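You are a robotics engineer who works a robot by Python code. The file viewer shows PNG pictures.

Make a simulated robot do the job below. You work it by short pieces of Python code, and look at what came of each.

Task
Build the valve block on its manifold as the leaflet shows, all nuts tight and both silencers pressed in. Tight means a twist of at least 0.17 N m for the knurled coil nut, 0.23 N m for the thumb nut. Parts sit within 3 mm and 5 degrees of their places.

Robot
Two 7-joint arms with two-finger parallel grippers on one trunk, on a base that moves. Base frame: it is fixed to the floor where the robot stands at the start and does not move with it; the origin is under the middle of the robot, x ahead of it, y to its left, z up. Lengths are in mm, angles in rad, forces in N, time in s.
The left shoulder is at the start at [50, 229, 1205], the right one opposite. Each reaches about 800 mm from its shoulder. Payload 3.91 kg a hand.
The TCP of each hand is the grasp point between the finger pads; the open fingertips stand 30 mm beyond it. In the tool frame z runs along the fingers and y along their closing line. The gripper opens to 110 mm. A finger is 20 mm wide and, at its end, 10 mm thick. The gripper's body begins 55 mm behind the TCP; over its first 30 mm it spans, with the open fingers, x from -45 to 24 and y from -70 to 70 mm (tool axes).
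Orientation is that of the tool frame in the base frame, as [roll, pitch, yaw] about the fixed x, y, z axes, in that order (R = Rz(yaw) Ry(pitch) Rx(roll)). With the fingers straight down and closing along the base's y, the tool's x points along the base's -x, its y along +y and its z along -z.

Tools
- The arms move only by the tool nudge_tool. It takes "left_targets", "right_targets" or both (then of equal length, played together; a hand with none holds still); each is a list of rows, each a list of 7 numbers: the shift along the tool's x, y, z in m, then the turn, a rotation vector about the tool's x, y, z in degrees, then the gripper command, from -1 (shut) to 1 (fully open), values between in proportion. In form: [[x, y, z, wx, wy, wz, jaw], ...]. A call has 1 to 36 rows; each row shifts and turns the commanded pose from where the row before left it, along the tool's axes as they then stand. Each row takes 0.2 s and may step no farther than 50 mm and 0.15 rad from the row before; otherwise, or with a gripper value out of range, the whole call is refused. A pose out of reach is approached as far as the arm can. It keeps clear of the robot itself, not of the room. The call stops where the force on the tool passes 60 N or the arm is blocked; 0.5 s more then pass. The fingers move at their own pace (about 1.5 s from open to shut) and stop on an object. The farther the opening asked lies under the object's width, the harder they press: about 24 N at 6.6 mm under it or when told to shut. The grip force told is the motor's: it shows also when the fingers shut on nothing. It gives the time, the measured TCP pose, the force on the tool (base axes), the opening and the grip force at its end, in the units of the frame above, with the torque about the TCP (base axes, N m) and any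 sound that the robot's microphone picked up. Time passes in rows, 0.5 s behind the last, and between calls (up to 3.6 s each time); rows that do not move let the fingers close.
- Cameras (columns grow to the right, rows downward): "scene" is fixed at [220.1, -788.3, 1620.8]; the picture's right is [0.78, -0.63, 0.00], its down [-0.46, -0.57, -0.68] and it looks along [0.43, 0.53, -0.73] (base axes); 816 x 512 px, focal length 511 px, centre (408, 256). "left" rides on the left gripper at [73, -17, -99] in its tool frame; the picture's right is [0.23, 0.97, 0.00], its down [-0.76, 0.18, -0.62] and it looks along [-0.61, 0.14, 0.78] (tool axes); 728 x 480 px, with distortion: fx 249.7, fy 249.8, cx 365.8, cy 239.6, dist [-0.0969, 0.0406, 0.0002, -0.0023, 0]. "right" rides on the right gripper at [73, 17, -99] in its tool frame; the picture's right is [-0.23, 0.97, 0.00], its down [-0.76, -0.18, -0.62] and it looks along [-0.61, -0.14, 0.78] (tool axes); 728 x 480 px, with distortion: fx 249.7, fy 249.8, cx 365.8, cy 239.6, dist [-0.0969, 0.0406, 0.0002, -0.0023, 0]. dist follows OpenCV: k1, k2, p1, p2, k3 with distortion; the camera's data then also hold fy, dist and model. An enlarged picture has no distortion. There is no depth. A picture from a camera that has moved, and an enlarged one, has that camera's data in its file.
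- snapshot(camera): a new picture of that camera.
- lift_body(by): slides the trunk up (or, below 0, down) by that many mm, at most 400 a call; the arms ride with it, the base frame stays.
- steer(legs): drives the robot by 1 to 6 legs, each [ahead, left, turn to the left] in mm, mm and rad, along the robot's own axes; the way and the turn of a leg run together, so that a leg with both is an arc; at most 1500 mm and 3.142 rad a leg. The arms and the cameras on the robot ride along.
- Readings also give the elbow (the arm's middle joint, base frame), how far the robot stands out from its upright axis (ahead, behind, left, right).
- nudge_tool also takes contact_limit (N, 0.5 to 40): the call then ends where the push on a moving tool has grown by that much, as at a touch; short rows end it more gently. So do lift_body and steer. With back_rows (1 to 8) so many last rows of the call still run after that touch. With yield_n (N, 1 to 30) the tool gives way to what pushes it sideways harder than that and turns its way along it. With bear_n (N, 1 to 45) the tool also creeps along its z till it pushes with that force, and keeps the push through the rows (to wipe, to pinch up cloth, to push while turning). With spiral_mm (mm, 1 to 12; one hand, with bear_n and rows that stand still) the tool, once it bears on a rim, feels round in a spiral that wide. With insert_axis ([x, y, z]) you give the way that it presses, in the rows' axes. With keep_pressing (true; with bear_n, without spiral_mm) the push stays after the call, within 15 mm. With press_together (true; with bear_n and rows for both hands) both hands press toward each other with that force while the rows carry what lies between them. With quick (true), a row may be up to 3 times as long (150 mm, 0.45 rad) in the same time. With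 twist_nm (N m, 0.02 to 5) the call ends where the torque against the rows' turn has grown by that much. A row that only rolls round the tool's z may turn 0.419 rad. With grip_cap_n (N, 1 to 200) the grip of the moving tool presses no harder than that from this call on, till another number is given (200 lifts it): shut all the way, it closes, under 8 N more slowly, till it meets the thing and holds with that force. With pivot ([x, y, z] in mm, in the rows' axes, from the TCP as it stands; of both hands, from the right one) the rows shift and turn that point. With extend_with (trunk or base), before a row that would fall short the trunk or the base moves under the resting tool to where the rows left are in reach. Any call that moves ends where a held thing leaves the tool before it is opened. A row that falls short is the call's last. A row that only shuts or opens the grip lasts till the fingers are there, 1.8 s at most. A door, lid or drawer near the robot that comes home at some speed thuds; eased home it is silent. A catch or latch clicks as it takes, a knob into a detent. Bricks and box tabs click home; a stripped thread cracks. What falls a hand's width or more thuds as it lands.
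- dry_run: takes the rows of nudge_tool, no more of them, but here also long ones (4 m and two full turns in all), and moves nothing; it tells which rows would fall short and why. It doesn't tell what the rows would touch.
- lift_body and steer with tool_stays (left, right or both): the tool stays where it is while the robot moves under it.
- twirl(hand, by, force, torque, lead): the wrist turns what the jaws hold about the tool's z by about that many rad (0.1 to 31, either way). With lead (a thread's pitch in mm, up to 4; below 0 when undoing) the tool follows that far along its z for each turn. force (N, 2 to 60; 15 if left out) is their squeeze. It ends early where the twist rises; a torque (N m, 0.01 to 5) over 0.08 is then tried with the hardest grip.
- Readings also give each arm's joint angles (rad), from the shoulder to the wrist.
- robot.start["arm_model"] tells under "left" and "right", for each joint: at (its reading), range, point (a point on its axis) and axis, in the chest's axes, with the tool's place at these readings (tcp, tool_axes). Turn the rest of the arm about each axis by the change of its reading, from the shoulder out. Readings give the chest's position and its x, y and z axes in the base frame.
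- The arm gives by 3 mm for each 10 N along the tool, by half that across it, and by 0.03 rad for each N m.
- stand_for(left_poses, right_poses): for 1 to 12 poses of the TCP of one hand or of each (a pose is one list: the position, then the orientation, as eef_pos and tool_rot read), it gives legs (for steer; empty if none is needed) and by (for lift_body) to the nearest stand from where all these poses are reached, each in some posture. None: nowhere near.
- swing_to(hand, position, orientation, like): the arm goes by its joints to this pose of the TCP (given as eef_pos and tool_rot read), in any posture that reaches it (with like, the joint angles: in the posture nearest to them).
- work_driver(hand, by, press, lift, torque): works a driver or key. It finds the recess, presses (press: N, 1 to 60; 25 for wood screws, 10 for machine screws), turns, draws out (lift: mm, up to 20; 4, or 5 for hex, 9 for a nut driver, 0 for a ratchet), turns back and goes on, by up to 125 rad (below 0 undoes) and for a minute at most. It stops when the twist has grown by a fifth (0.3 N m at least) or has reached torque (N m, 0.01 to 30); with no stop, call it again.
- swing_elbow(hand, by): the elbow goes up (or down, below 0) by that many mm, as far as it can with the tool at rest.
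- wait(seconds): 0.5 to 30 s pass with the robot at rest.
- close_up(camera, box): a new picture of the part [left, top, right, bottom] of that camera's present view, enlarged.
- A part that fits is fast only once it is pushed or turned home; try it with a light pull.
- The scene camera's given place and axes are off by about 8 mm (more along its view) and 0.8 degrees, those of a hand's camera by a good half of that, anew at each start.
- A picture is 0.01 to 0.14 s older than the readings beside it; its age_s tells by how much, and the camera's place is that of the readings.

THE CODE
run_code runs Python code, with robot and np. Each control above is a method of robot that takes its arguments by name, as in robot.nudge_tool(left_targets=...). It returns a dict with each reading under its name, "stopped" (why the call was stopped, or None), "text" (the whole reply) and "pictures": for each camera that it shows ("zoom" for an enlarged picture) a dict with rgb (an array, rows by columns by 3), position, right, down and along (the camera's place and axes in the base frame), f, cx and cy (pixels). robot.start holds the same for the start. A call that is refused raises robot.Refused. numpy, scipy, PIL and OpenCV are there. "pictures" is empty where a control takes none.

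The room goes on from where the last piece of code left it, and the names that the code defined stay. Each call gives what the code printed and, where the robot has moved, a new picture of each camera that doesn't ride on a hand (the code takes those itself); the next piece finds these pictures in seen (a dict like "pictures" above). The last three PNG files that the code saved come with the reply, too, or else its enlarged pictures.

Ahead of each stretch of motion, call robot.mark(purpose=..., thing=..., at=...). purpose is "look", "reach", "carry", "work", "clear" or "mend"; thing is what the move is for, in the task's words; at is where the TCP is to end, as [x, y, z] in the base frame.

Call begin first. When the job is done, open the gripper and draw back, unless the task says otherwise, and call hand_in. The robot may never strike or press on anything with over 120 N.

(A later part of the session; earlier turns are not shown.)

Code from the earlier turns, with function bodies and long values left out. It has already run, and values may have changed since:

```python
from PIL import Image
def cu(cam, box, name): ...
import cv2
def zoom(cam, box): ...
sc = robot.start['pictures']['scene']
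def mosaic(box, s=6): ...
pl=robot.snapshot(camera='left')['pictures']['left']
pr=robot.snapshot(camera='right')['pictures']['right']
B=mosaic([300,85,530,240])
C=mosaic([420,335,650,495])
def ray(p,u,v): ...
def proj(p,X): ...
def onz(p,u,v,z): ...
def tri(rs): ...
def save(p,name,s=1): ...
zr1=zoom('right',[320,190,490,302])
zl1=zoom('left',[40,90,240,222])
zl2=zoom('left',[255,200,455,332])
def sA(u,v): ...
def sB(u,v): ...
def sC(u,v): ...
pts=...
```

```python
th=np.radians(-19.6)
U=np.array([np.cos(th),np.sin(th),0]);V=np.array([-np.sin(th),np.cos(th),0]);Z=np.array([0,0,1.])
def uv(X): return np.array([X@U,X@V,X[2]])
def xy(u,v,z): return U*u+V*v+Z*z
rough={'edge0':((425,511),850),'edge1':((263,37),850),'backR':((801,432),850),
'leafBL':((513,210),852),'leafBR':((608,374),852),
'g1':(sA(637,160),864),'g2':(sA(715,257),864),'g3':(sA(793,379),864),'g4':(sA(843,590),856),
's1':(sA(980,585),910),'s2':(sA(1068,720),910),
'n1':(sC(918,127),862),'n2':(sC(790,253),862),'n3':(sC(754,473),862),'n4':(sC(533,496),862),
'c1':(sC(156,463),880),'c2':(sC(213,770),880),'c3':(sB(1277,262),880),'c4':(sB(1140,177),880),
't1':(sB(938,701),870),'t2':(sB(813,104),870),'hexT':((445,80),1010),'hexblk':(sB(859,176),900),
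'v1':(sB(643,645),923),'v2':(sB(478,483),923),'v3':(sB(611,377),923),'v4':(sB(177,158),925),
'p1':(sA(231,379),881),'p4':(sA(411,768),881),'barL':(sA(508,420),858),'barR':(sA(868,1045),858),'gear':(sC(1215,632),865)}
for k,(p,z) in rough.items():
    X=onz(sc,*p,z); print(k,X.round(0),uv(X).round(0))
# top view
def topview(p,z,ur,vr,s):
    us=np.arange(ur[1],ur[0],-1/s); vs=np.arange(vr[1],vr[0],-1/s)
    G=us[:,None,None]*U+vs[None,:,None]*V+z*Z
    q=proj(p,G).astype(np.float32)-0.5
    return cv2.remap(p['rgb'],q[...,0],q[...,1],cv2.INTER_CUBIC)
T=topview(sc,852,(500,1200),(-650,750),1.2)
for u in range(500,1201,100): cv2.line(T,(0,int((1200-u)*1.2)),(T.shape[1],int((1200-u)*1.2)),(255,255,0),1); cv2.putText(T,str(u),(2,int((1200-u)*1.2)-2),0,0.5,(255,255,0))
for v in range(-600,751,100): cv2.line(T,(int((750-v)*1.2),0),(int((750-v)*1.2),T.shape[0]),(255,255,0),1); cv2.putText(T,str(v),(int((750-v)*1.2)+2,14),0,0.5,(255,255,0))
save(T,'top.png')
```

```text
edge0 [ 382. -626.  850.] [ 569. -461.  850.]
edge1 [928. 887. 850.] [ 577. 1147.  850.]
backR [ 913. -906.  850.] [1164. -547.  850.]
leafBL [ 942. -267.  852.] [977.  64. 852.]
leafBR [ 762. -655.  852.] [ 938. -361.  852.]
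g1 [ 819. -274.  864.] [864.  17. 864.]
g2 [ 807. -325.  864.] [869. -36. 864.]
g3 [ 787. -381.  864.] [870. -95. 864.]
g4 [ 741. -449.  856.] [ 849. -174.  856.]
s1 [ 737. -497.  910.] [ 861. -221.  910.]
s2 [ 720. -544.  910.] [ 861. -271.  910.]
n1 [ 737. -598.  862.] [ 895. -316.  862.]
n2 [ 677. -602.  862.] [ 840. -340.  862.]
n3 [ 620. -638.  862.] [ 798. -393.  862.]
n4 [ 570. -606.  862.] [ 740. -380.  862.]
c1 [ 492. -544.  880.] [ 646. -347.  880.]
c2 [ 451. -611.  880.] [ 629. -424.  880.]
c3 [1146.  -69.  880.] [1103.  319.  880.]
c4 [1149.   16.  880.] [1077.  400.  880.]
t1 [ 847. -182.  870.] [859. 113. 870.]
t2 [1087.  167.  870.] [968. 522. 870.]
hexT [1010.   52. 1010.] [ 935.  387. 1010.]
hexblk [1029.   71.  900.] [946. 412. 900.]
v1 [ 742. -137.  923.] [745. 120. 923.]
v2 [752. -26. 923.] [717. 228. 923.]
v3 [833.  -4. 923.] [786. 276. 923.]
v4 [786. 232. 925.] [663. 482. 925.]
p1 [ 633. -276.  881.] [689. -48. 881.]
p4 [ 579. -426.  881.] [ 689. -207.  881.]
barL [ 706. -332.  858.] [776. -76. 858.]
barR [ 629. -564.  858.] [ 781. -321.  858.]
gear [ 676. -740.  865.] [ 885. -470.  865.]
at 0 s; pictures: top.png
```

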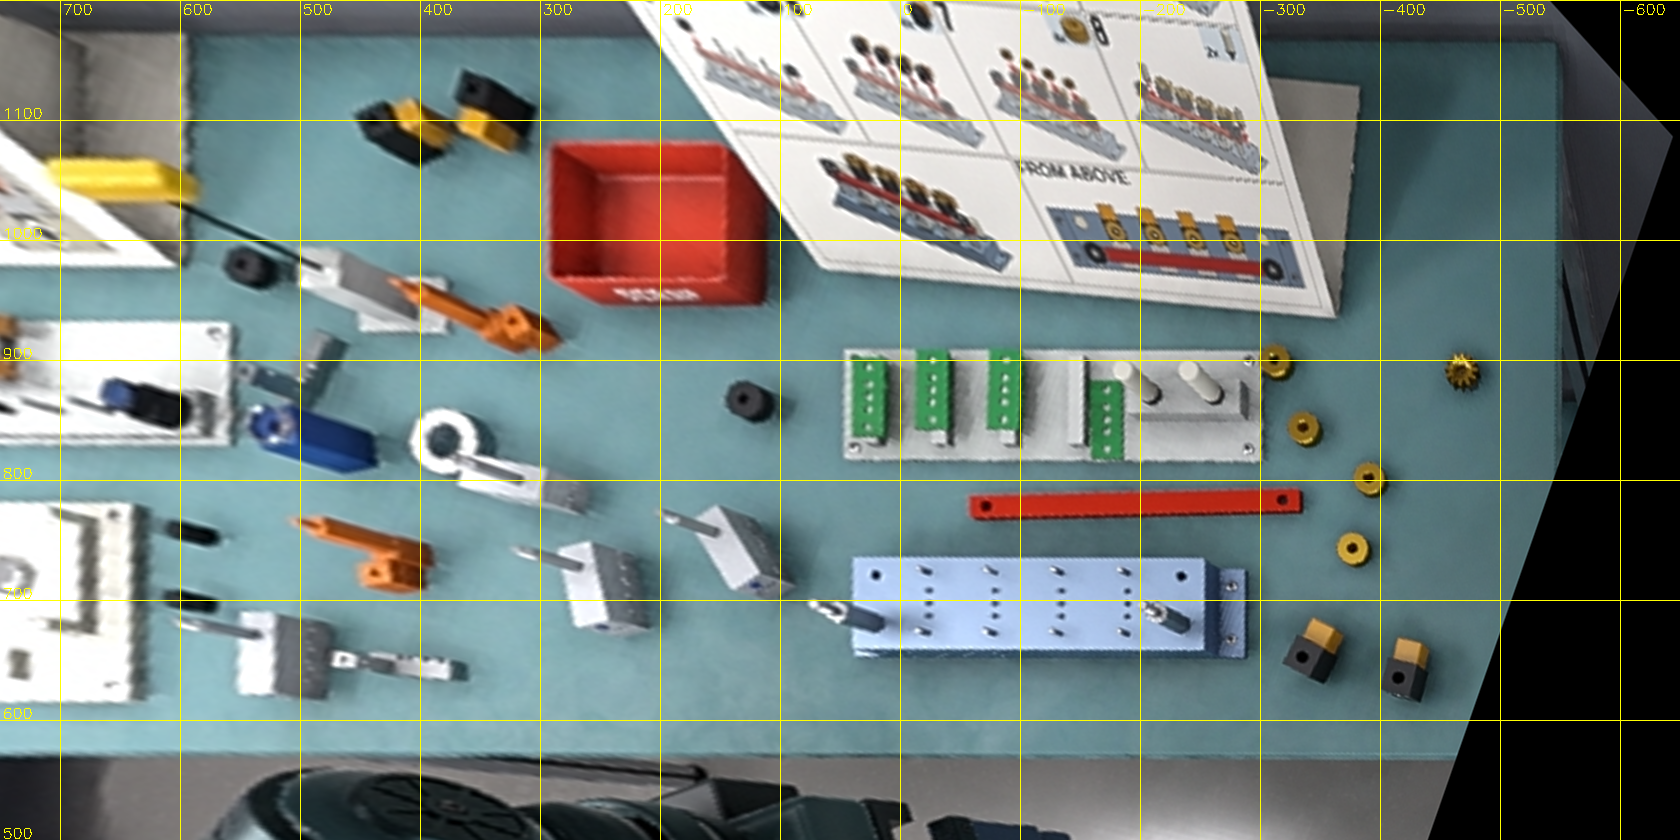

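```python
z=zoom('scene',[0,250,420,512]); save(z,'base.png',1.5)
zr=zoom('right',[170,60,728,260]); save(zr,'legsr.png',2)
zl=zoom('left',[0,0,500,260]); save(zl,'legsl.png',2)
print({k:v for k,v in z.items() if k!='rgb'})
print({k:v for k,v in zr.items() if k!='rgb'})
print({k:v for k,v in zl.items() if k!='rgb'})
import inspect
print([m for m in dir(robot) if not m.startswith('_')])
```

```text
{'position': array([ 220.1, -788.3, 1620.8]), 'right': array([ 0.779, -0.627,  0.   ]), 'down': array([-0.4585, -0.5697, -0.6821]), 'along': array([ 0.4276,  0.5314, -0.7313]), 'f': 992.2, 'cx': 792.7, 'cy': 14.6, 'age_s': 0.039}
{'position': array([ 282.1, -376.7, 1235.6]), 'right': array([2.294e-01, 9.733e-01, 2.000e-04]), 'down': array([ 0.762 , -0.1798,  0.6221]), 'along': array([ 0.6055, -0.1426, -0.783 ]), 'f': 314.7, 'cx': 259.7, 'cy': 343.9, 'age_s': 0.037}
{'position': array([ 341.9,  -44.5, 1313.3]), 'right': array([-0.2268,  0.974 , -0.0011]), 'down': array([0.7609, 0.178 , 0.624 ]), 'along': array([ 0.6079,  0.1407, -0.7815]), 'f': 355.0, 'cx': 523.9, 'cy': 387.9, 'age_s': 0.035}
['Refused', 'start']
at 0 s; pictures: base.png, legsr.png, legsl.png
```

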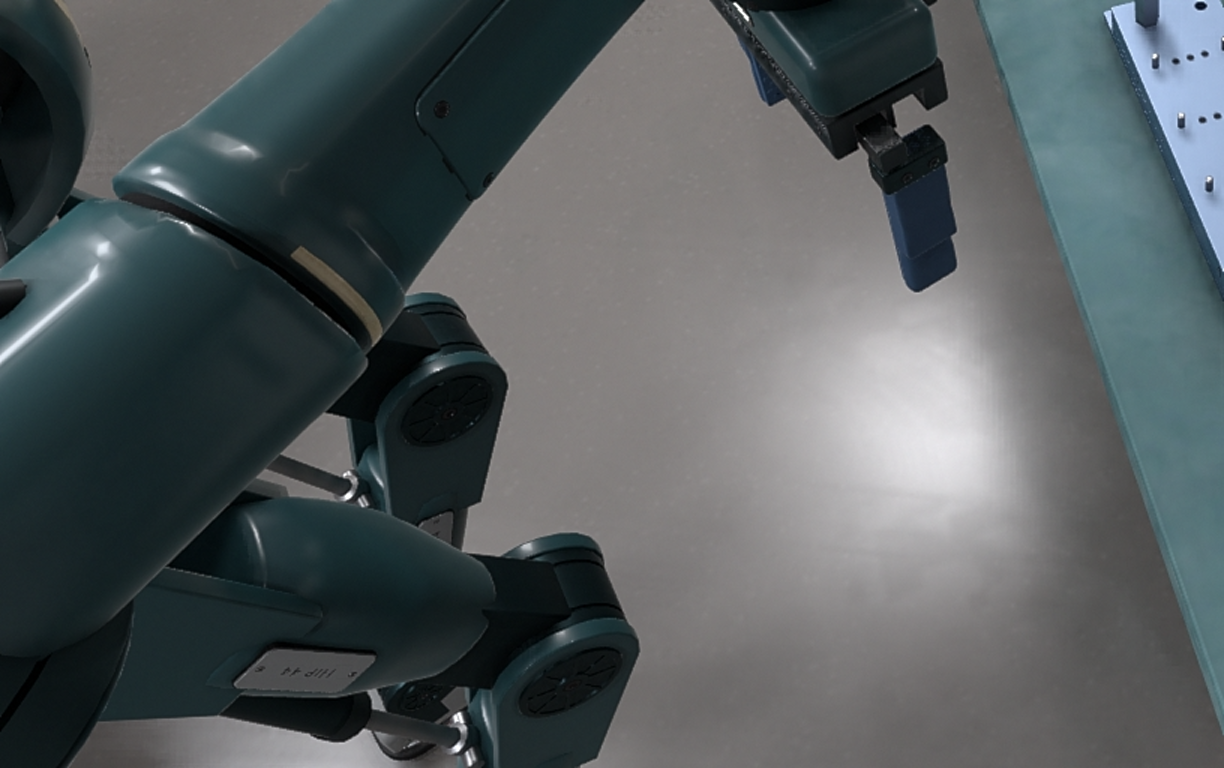

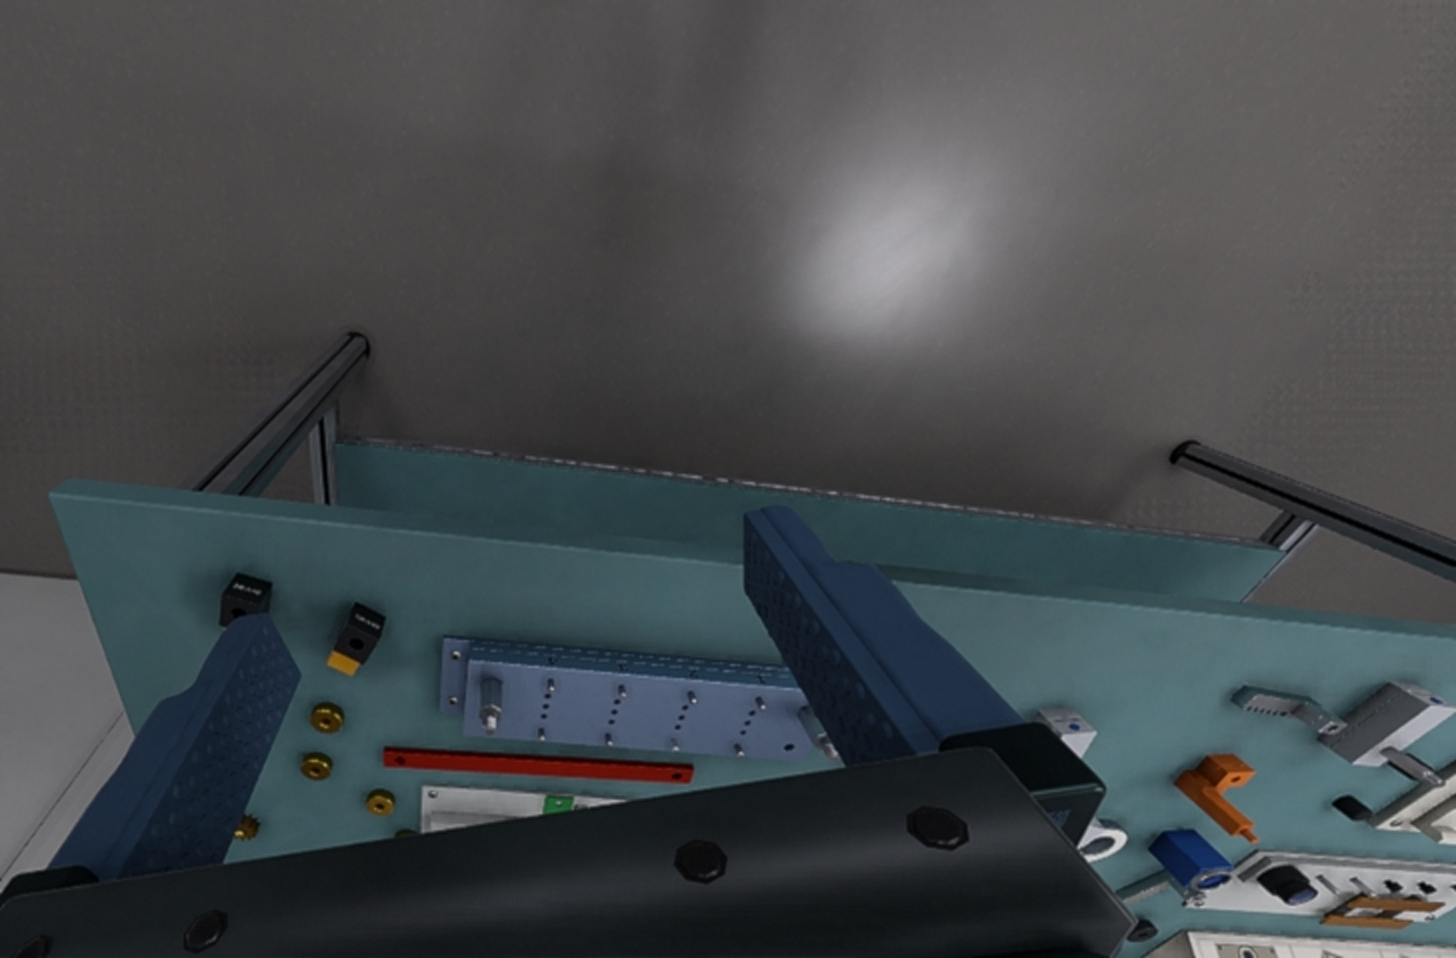

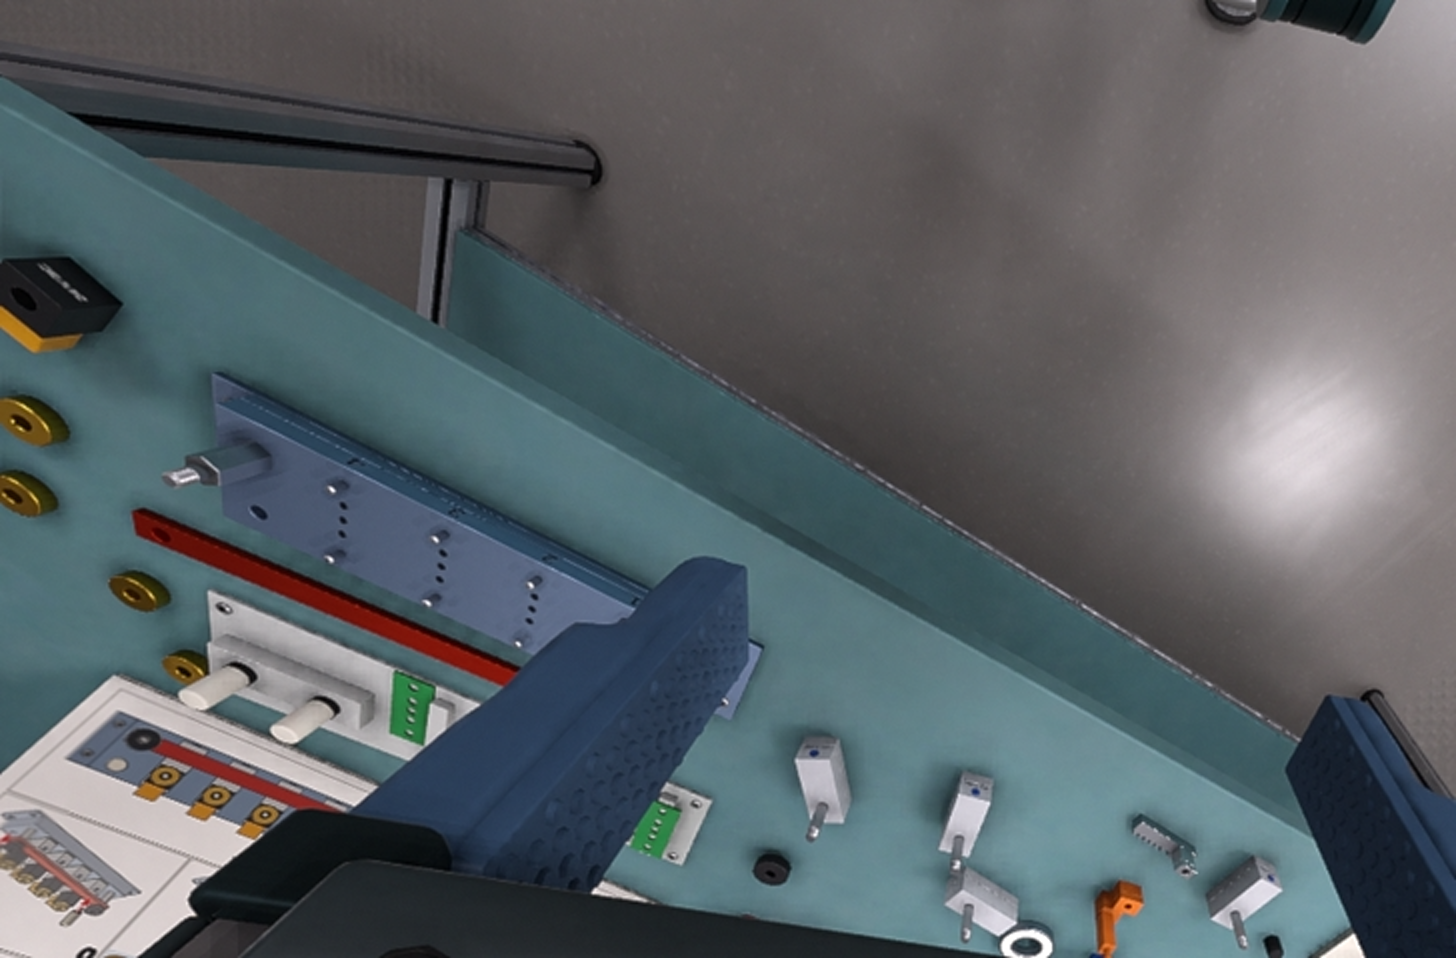

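```python
from scipy.spatial.transform import Rotation as Rot
from scipy.optimize import least_squares
# shelf corner, legs
X,e=tri([ray(zr,335/2,443/2),ray(zl,458/2,232/2)]);print('shelf corner',uv(X).round(0),e)
print('leg R',uv(onz(zr,358/2,345/2,0)).round(0),'leg L',uv(onz(zr,1183/2,452/2,0)).round(0))
print('shelf L',uv(onz(zr,1283/2,549/2,X[2])).round(0))
print('bench corner',uv(onz(zr,52/2,494/2,850)).round(0))
X,e=tri([ray(z,600/1.5,580/1.5),ray(zl,1335/2,25/2)]);print('knee',X.round(0),e)
o,d=ray(z,638/1.5,640/1.5)
for y in (-100,-130,-160): print(o+d*(y-o[1])/d[1])
AM=robot.start['arm_model']
def fk(h,q,pts=False):
    m=AM[h];R=np.eye(3);t=np.zeros(3);P=[]
    for i in range(7):
        a=np.array(m['axis'][i]);a=a/np.linalg.norm(a);p=np.array(m['point'][i])
        P.append(R@p+t)
        Ri=Rot.from_rotvec(a*(q[i]-m['at'][i])).as_matrix()
        t=R@(p-Ri@p)+t;R=R@Ri
    T=R@np.array(m['tcp'])+t;A=R@np.array(m['tool_axes']).T
    return (T,A,P) if pts else (T,A)
def Rz(a): return Rot.from_euler('z',a).as_matrix()
R0=np.diag([-1.,1,-1])
def Rt(yawdeg,tilt=0): # yaw relative to bench; tilt>0: fingers lean toward tool -x (away from camera)
    return Rz(th+np.radians(yawdeg))@R0@Rot.from_euler('y',-np.radians(tilt)).as_matrix()
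def ik(h,P,R,chest,head,q0=None):
    C=Rz(head);p=C.T@(P-chest);Rr=C.T@R
    m=AM[h];lo,hi=np.array(m['range']).T
    q0=np.array(m['at']) if q0 is None else np.array(q0)
    def f(q):
        T,A=fk(h,q);return np.r_[T-p,200*Rot.from_matrix(A@Rr.T).as_rotvec(),0.3*(q-q0)]
    s=least_squares(f,np.clip(q0,lo+.03,hi-.03),bounds=(lo+.02,hi-.02))
    return s.x,np.linalg.norm(s.fun[:6])
print(Rt(0,20)[:,2])
print(robot.stand_for(left_poses=[list(xy(1103,319,890))+list(Rot.from_matrix(Rt(0)).as_euler('xyz'))]))
```

```text
shelf corner [ 730. -505.  253.] [3.921615278524301, 3.9216152785242535]
leg R [ 637. -517.    0.] leg L [ 648. 1059.    0.]
shelf L [ 726. 1081.  253.]
bench corner [ 574. -536.  850.]
knee [  77.  307. -243.] [49.27582123630108, 49.27582123630118]
[ 153.16239201 -100.          295.55880769]
[ 156.07991089 -130.          353.32030089]
[ 158.99742976 -160.          411.08179408]
[ 0.32220263 -0.11473119 -0.93969262]
{'stopped': None, 'text': 'legs: [[450.0, 225.0, 0.0], [0.0, 0.0, -1.571]]\nby: -100.0', 'legs': [[450.0, 225.0, 0.0], [0.0, 0.0, -1.571]], 'by': -100.0, 'pictures': {}}
at 0 s; pictures: scene
```

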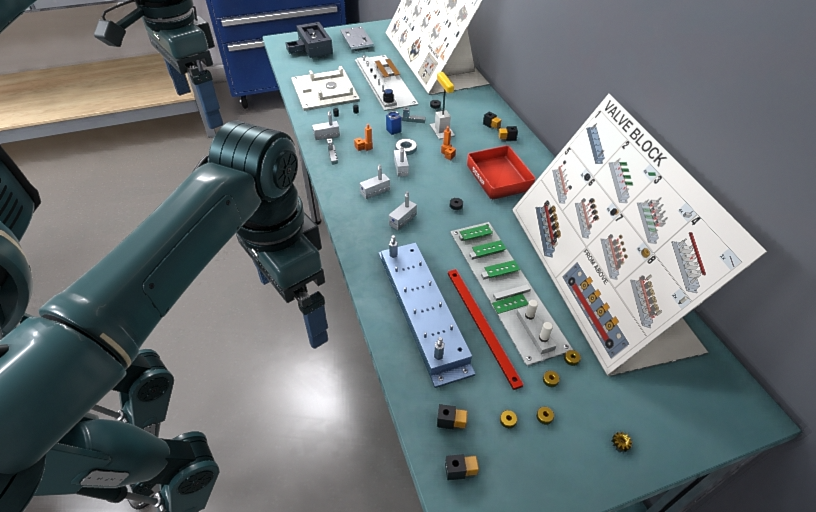

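```python
M0=mosaic([290,60,660,500])
SC6=dict(sc); SC6['rgb']=M0; SC6['f']=sc['f']*6; SC6['cx']=(sc['cx']-290)*6; SC6['cy']=(sc['cy']-60)*6
save(M0,'/tmp/M0.png')
def Rof(r,h): return Rot.from_euler('xyz',r[h+'_tool_rot']).as_matrix()
def Pof(r,h): return np.array(r[h+'_eef_pos'],float)
r=robot.snapshot(camera='right'); print(r['text']); print(r.keys())
S=robot.start
for h,p in (('left',pl),('right',pr)):
    R=Rof(S,h);P=Pof(S,h)
    print(h,R.T@(p['position']-P),R.T@p['right'],R.T@p['down'],R.T@p['along'])
def draw(im,p,Xs,col=(255,0,0),s=1,closed=False):
    q=proj(p,np.array(Xs))*s-0.5
    cv2.polylines(im,[np.round(q*16).astype(np.int32)],closed,col,1,cv2.LINE_AA,4)
ims=[]
FZ={}
for h,boxes in (('right',([190,195,330,287],[425,155,565,247])),('left',([165,150,305,242],[420,195,560,287]))):
    R=Rof(S,h);P=Pof(S,h);row=[]
    for sg,b in zip((-1,1),boxes):
        p=zoom(h,b); FZ[h,sg]=p; im=p['rgb'].copy()
        im=np.clip(im.astype(float)*1.6,0,255).astype(np.uint8)
        draw(im,p,[P+R@np.array(v) for v in ([10,55*sg,-20],[10,55*sg,30],[-10,55*sg,30],[-10,55*sg,-20])])
        draw(im,p,[P+R@np.array(v) for v in ([10,55*sg,30],[10,65*sg,30],[10,65*sg,10])])
        row.append(im[:478])
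    ims.append(np.hstack(row))
save(np.vstack(ims),'fing.png')
```

```text
taken
dict_keys(['stopped', 'text', 'taken', 'pictures'])
left [ 74.48931915 -18.10252273 -98.48928877] [2.27377205e-01 9.73865896e-01 5.22835006e-04] [-0.76079437  0.17808107 -0.62410565] [-0.60781651  0.14152338  0.78141626]
right [ 74.22426625  16.73758553 -97.69929135] [-0.22784927  0.97366357  0.00112286] [-0.76166291 -0.17759394 -0.62314561] [-0.60650904 -0.14288137  0.78216731]
at 0 s; pictures: fing.png
```

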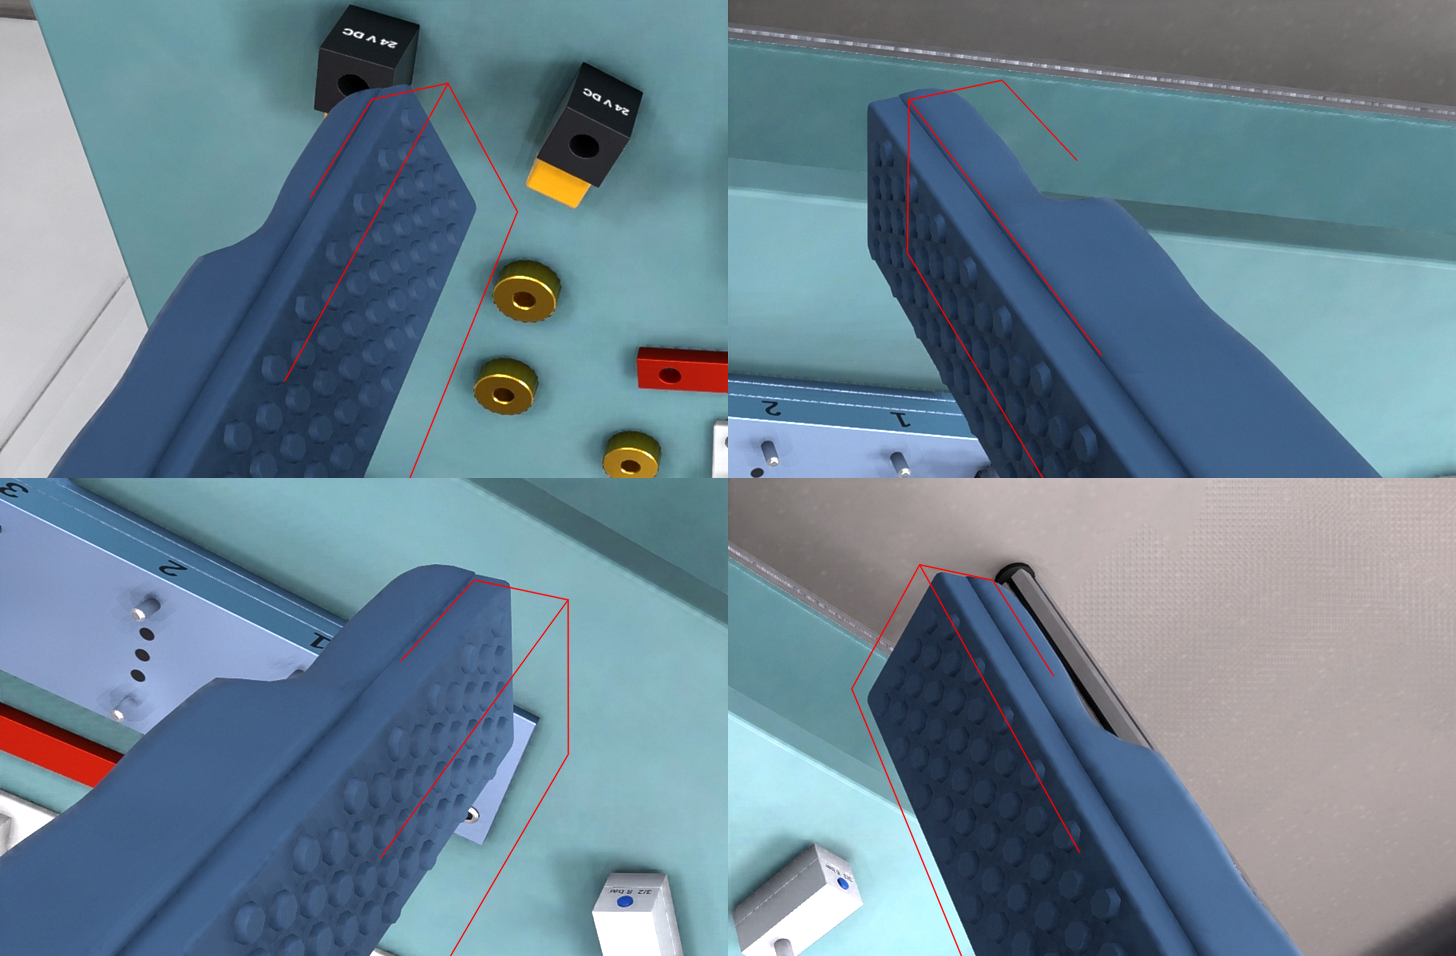

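```python
from scipy.interpolate import PchipInterpolator, CubicSpline
from scipy.spatial.transform import Slerp
LAST={'r':robot.start}
CMD={h:[Pof(S,h),Rof(S,h)] for h in ('left','right')}
JAW={'left':1.0,'right':1.0}
def jw(w): return float(np.clip(w/55-1,-1,1))
def yawof(R): 
    M=Rz(-th)@R@R0.T
    return np.degrees(Rot.from_matrix(M).as_euler('xyz'))
def show(r,hs=('left','right')):
    print('t',r.get('time'),'stopped:',r.get('stopped'))
    for h in hs:
        print(' ',h,'uv',uv(Pof(r,h)).round(1),'rpy',yawof(Rof(r,h)).round(2),'w',r[h+'_width'],'g',r[h+'_grip_force'],'F',uv(np.array(r[h+'_ft_force'])).round(1),'T',uv(np.array(r[h+'_wrist_torque'])).round(2),'q',np.round(r[h+'_joint angles'],2))
    known=('time','left_','right_','trunk travel','robot x','stands out','chest ')
    for ln in r['text'].split('\n'):
        if not ln.startswith(known): print('  >',ln)
def sync(r,hs=('left','right')):
    LAST['r']=r
    for h in hs: CMD[h]=[Pof(r,h),Rof(r,h)]
tgt=xy(370,10,0); w=th
Vm=np.array([[np.sin(w)/w,-(1-np.cos(w))/w],[(1-np.cos(w))/w,np.sin(w)/w]])
al=np.linalg.solve(Vm,tgt[:2]); print(al)
robot.mark(purpose='reach',thing='gasket',at=[float(v) for v in xy(736,-383,1138)])
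r=robot.steer(legs=[[float(al[0]),float(al[1]),float(w)]])
sync(r); show(r); print(r['text'])
```

```text
[368.09519272 -53.38334759]
t 2.7 stopped: None
  left uv [ 786.2  -17.6 1212.6] rpy [-0.03  0.06 -0.09] w 109.9 g 0.1 F [0.2 0.3 0.9] T [ 0.01  0.05 -0.01] q [ 2.02  0.14 -1.5   1.42 -1.15  1.76 -1.81]
  right uv [ 725.5 -383.  1137.1] rpy [ 0.03 -0.06 -0.03] w 109.9 g 0.0 F [-0.3  0.1  0.3] T [-0.03  0.01  0.  ] q [-0.15  1.89  0.36  1.98 -1.2   1.62 -2.64]
time: 2.7
left_eef_pos: [734.7, -280.3, 1212.6]
left_tool_rot: [-3.141, -0.001, 2.798]
left_ft_force: [0.3, 0.2, 0.9]
left_wrist_torque: [0.03, 0.04, -0.01]
left_width: 109.9
left_grip_force: 0.1
left_joint angles: [2.018, 0.145, -1.501, 1.421, -1.147, 1.758, -1.808]
left_elbow: [748.2, 14.4, 1340.1]
right_eef_pos: [555.0, -604.2, 1137.1]
right_tool_rot: [3.141, 0.001, 2.799]
right_ft_force: [-0.3, 0.2, 0.3]
right_wrist_torque: [-0.03, 0.02, 0.0]
right_width: 109.9
right_grip_force: 0.0
right_joint angles: [-0.152, 1.89, 0.36, 1.983, -1.203, 1.621, -2.637]
right_elbow: [256.5, -634.9, 1302.8]
trunk travel left (down, up): [-425.0, 78.0]
robot x, y, heading: [351.0, -116.0, -0.342]
stands out: [461.0, 295.0, 312.0, 591.0]
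chest position: [352.5, -115.1, 1204.7]
chest axes: [[0.9419, -0.3359, -0.0003], [0.3359, 0.9419, 0.0001], [0.0002, -0.0002, 1.0]]
at 3 s; pictures: scene
```

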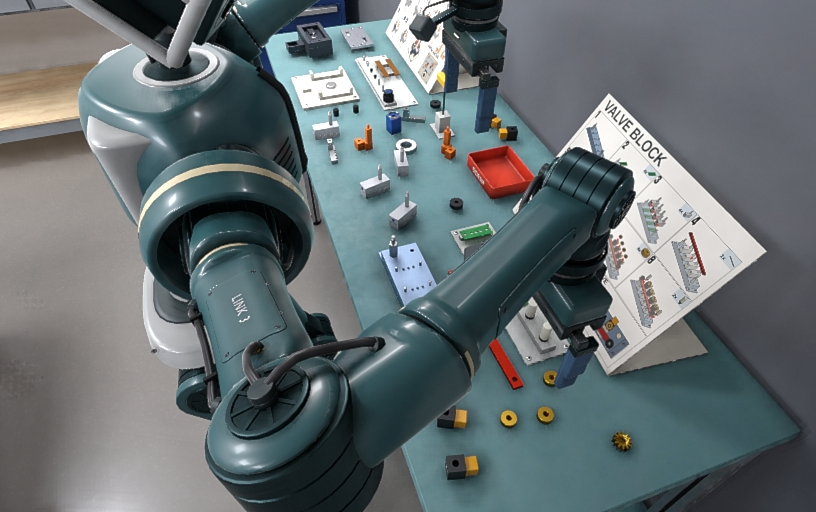

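```python
pl2=robot.snapshot(camera='left')['pictures']['left']
pr2=robot.snapshot(camera='right')['pictures']['right']
for h,p in (('left',pl2),('right',pr2)):
    R=Rof(r,h);P=Pof(r,h)
    print(h,R.T@(p['position']-P),R.T@p['right'],R.T@p['down'],R.T@p['along'])
save(np.vstack([pl2['rgb'],pr2['rgb']]),'lr.png',1.5)
print(robot.start['arm_model']['right']['tcp'])
```

```text
left [  73.09577257  -17.78571771 -100.61643145] [ 0.22869844  0.97345559 -0.00154822] [-0.76096962  0.17780372 -0.62396677] [-0.60710139  0.14389893  0.78140814]
right [ 72.59743745  17.23566657 -97.66244863] [-2.28536783e-01  9.73548120e-01  6.05513620e-04] [-0.76242113 -0.17862184 -0.62204386] [-0.60538886 -0.14259222  0.78302141]
[355.3, -393.2, -67.9]
at 3 s; pictures: lr.png
```

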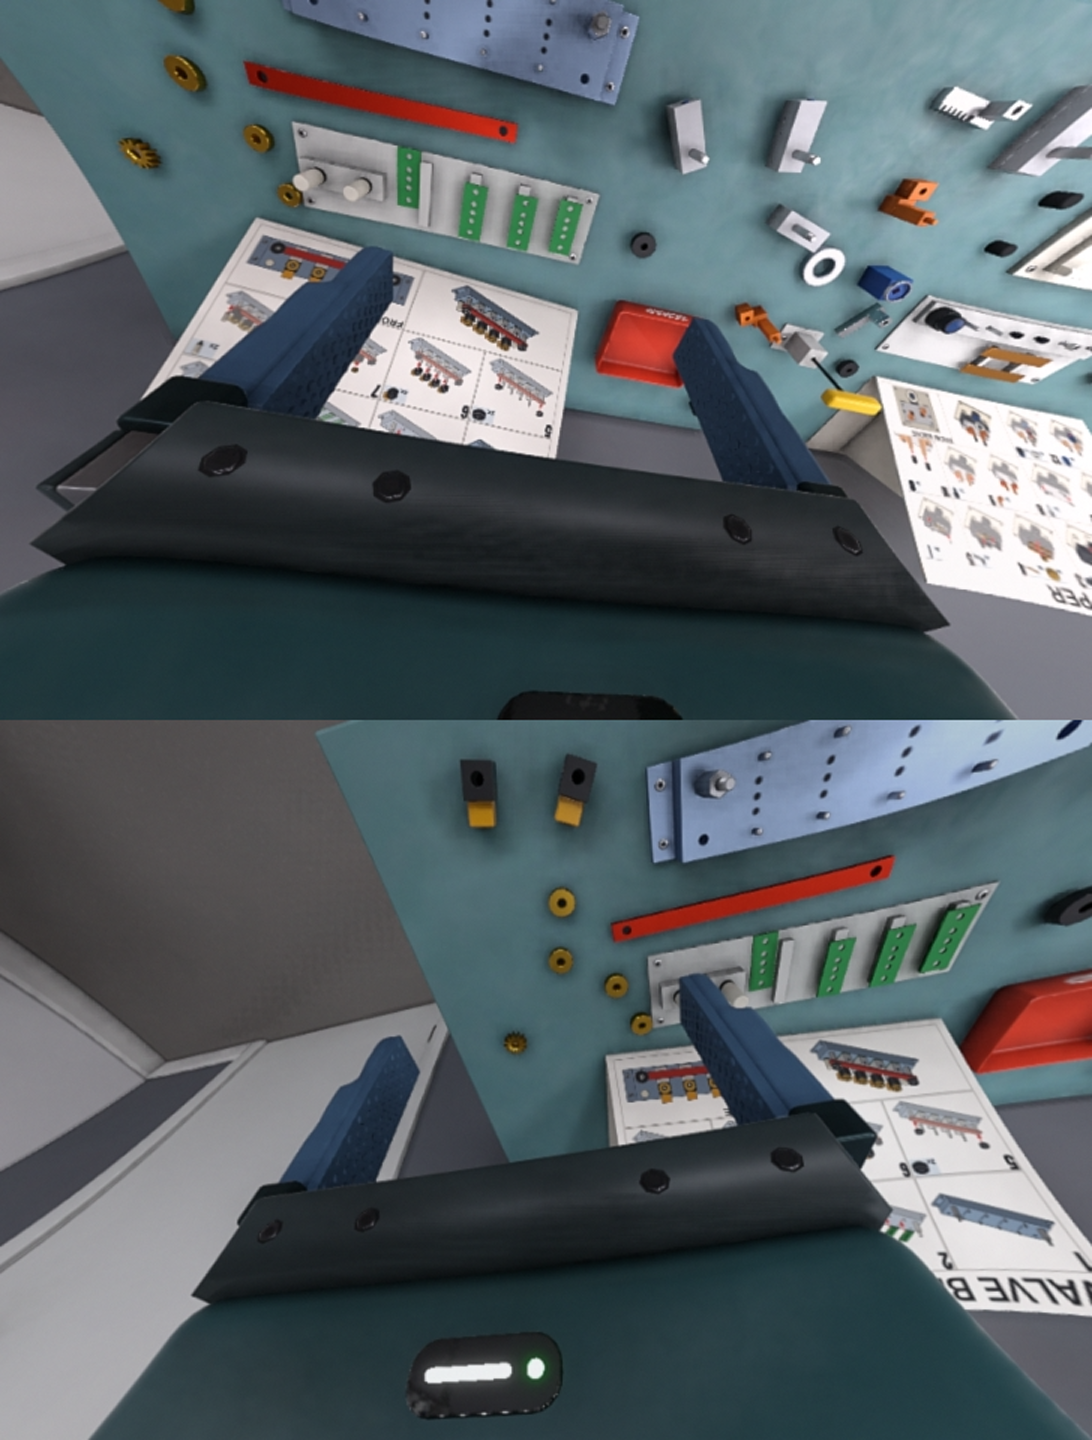

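```python
import time
DIST=np.array([-0.0969,0.0406,0.0002,-0.0023,0.]);KH=np.array([[249.7,0,365.8],[0,249.8,239.6],[0,0,1]])
def camR(p):
    M=np.array([p['right'],p['down'],p['along']],float).T
    u_,_,vt=np.linalg.svd(M);return u_@vt
CAL={'left':np.zeros(6),'right':np.zeros(6),'scene':np.zeros(6)}  # t (cam axes), rotvec (cam axes)
VIEWS={}
class View:
    def __init__(s,name,cam,tiles,r=None):
        s.name=name;s.cam=cam;s.tiles=tiles;s.r=r
        s.o0=np.array(tiles[0]['position'],float);s.R0=camR(tiles[0])
        s.d=np.zeros(6); VIEWS[name]=s
    def pose(s,cal=None,d=None):
        c=CAL[s.cam] if cal is None else cal; d=s.d if d is None else d
        o=s.o0+s.R0@c[:3]+d[:3]; R=Rot.from_rotvec(d[3:]).as_matrix()@s.R0@Rot.from_rotvec(c[3:]).as_matrix()
        return o,R
    def n(s,X,pose=None):
        o,R=pose or s.pose(); c=(np.asarray(X,float)-o)@R
        return c[...,:2]/c[...,2:3]
    def ray(s,n):
        o,R=s.pose(); d=R@np.array([n[0],n[1],1.]);return o,d/np.linalg.norm(d)
    def onz(s,n,z):
        o,d=s.ray(n);return o+d*(z-o[2])/d[2]
    def sample_n(s,n):
        out=np.zeros(n.shape[:2]+(3,),np.uint8);best=np.full(n.shape[:2],-1.)
        for p in s.tiles:
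            q=(n*p['f']+np.array([p['cx'],p['cy']])-0.5).astype(np.float32)
            H,W=p['rgb'].shape[:2]
            m=np.minimum(np.minimum(q[...,0],W-1-q[...,0]),np.minimum(q[...,1],H-1-q[...,1]))
            scv=np.where(m>1,p['f']*0.2+np.minimum(m,60),-2)
            k=scv>best
            if k.any():
                im=cv2.remap(p['rgb'],q[...,0],q[...,1],cv2.INTER_CUBIC); out[k]=im[k];best[k]=scv[k]
        return out
    def top(s,c,hu,hv,sc_):
        # top view about bench point c=(u,v,z); up=+u, left=+v
        nu=int(2*hu*sc_);nv=int(2*hv*sc_)
        us=c[0]+hu-(np.arange(nu)+.5)/sc_; vs=c[1]+hv-(np.arange(nv)+.5)/sc_
        G=us[:,None,None]*U+vs[None,:,None]*V+c[2]*Z
        return s.sample_n(s.n(G))
def grab(name,h,box=(0,0,728,330),s=5):
    l,t,rr,b=box;w=728/s;hh=480/s;tiles=[]
    nx=max(1,int(np.ceil((rr-l-w)/(w*0.85)))+1);ny=max(1,int(np.ceil((b-t-hh)/(hh*0.8)))+1)
    for y in (np.linspace(t,b-hh,ny) if ny>1 else [np.clip((t+b-hh)/2,0,480-hh)]):
        for x in (np.linspace(l,rr-w,nx) if nx>1 else [np.clip((l+rr-w)/2,0,728-w)]):
            tiles.append(zoom(h,[float(x),float(y),float(x+w),float(y+hh)]))
    return View(name,h,tiles,LAST['r'])
t0=time.time()
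vL1=grab('L1','left',(60,0,728,300)); vR1=grab('R1','right',(280,0,728,300))
print(time.time()-t0,len(vL1.tiles),len(vR1.tiles))
vS=View('S','scene',[SC6]); vR0=View('R0','right',[zr1,FZ['right',-1]],S); vL0=View('L0','left',[zl1,zl2],S)
save(np.vstack([v.top((780,-160,864),150,300,2.5) for v in (vL1,vR1)]),'tops.png')
```

```text
44.97594499588013 24 16
at 3 s; pictures: tops.png
```

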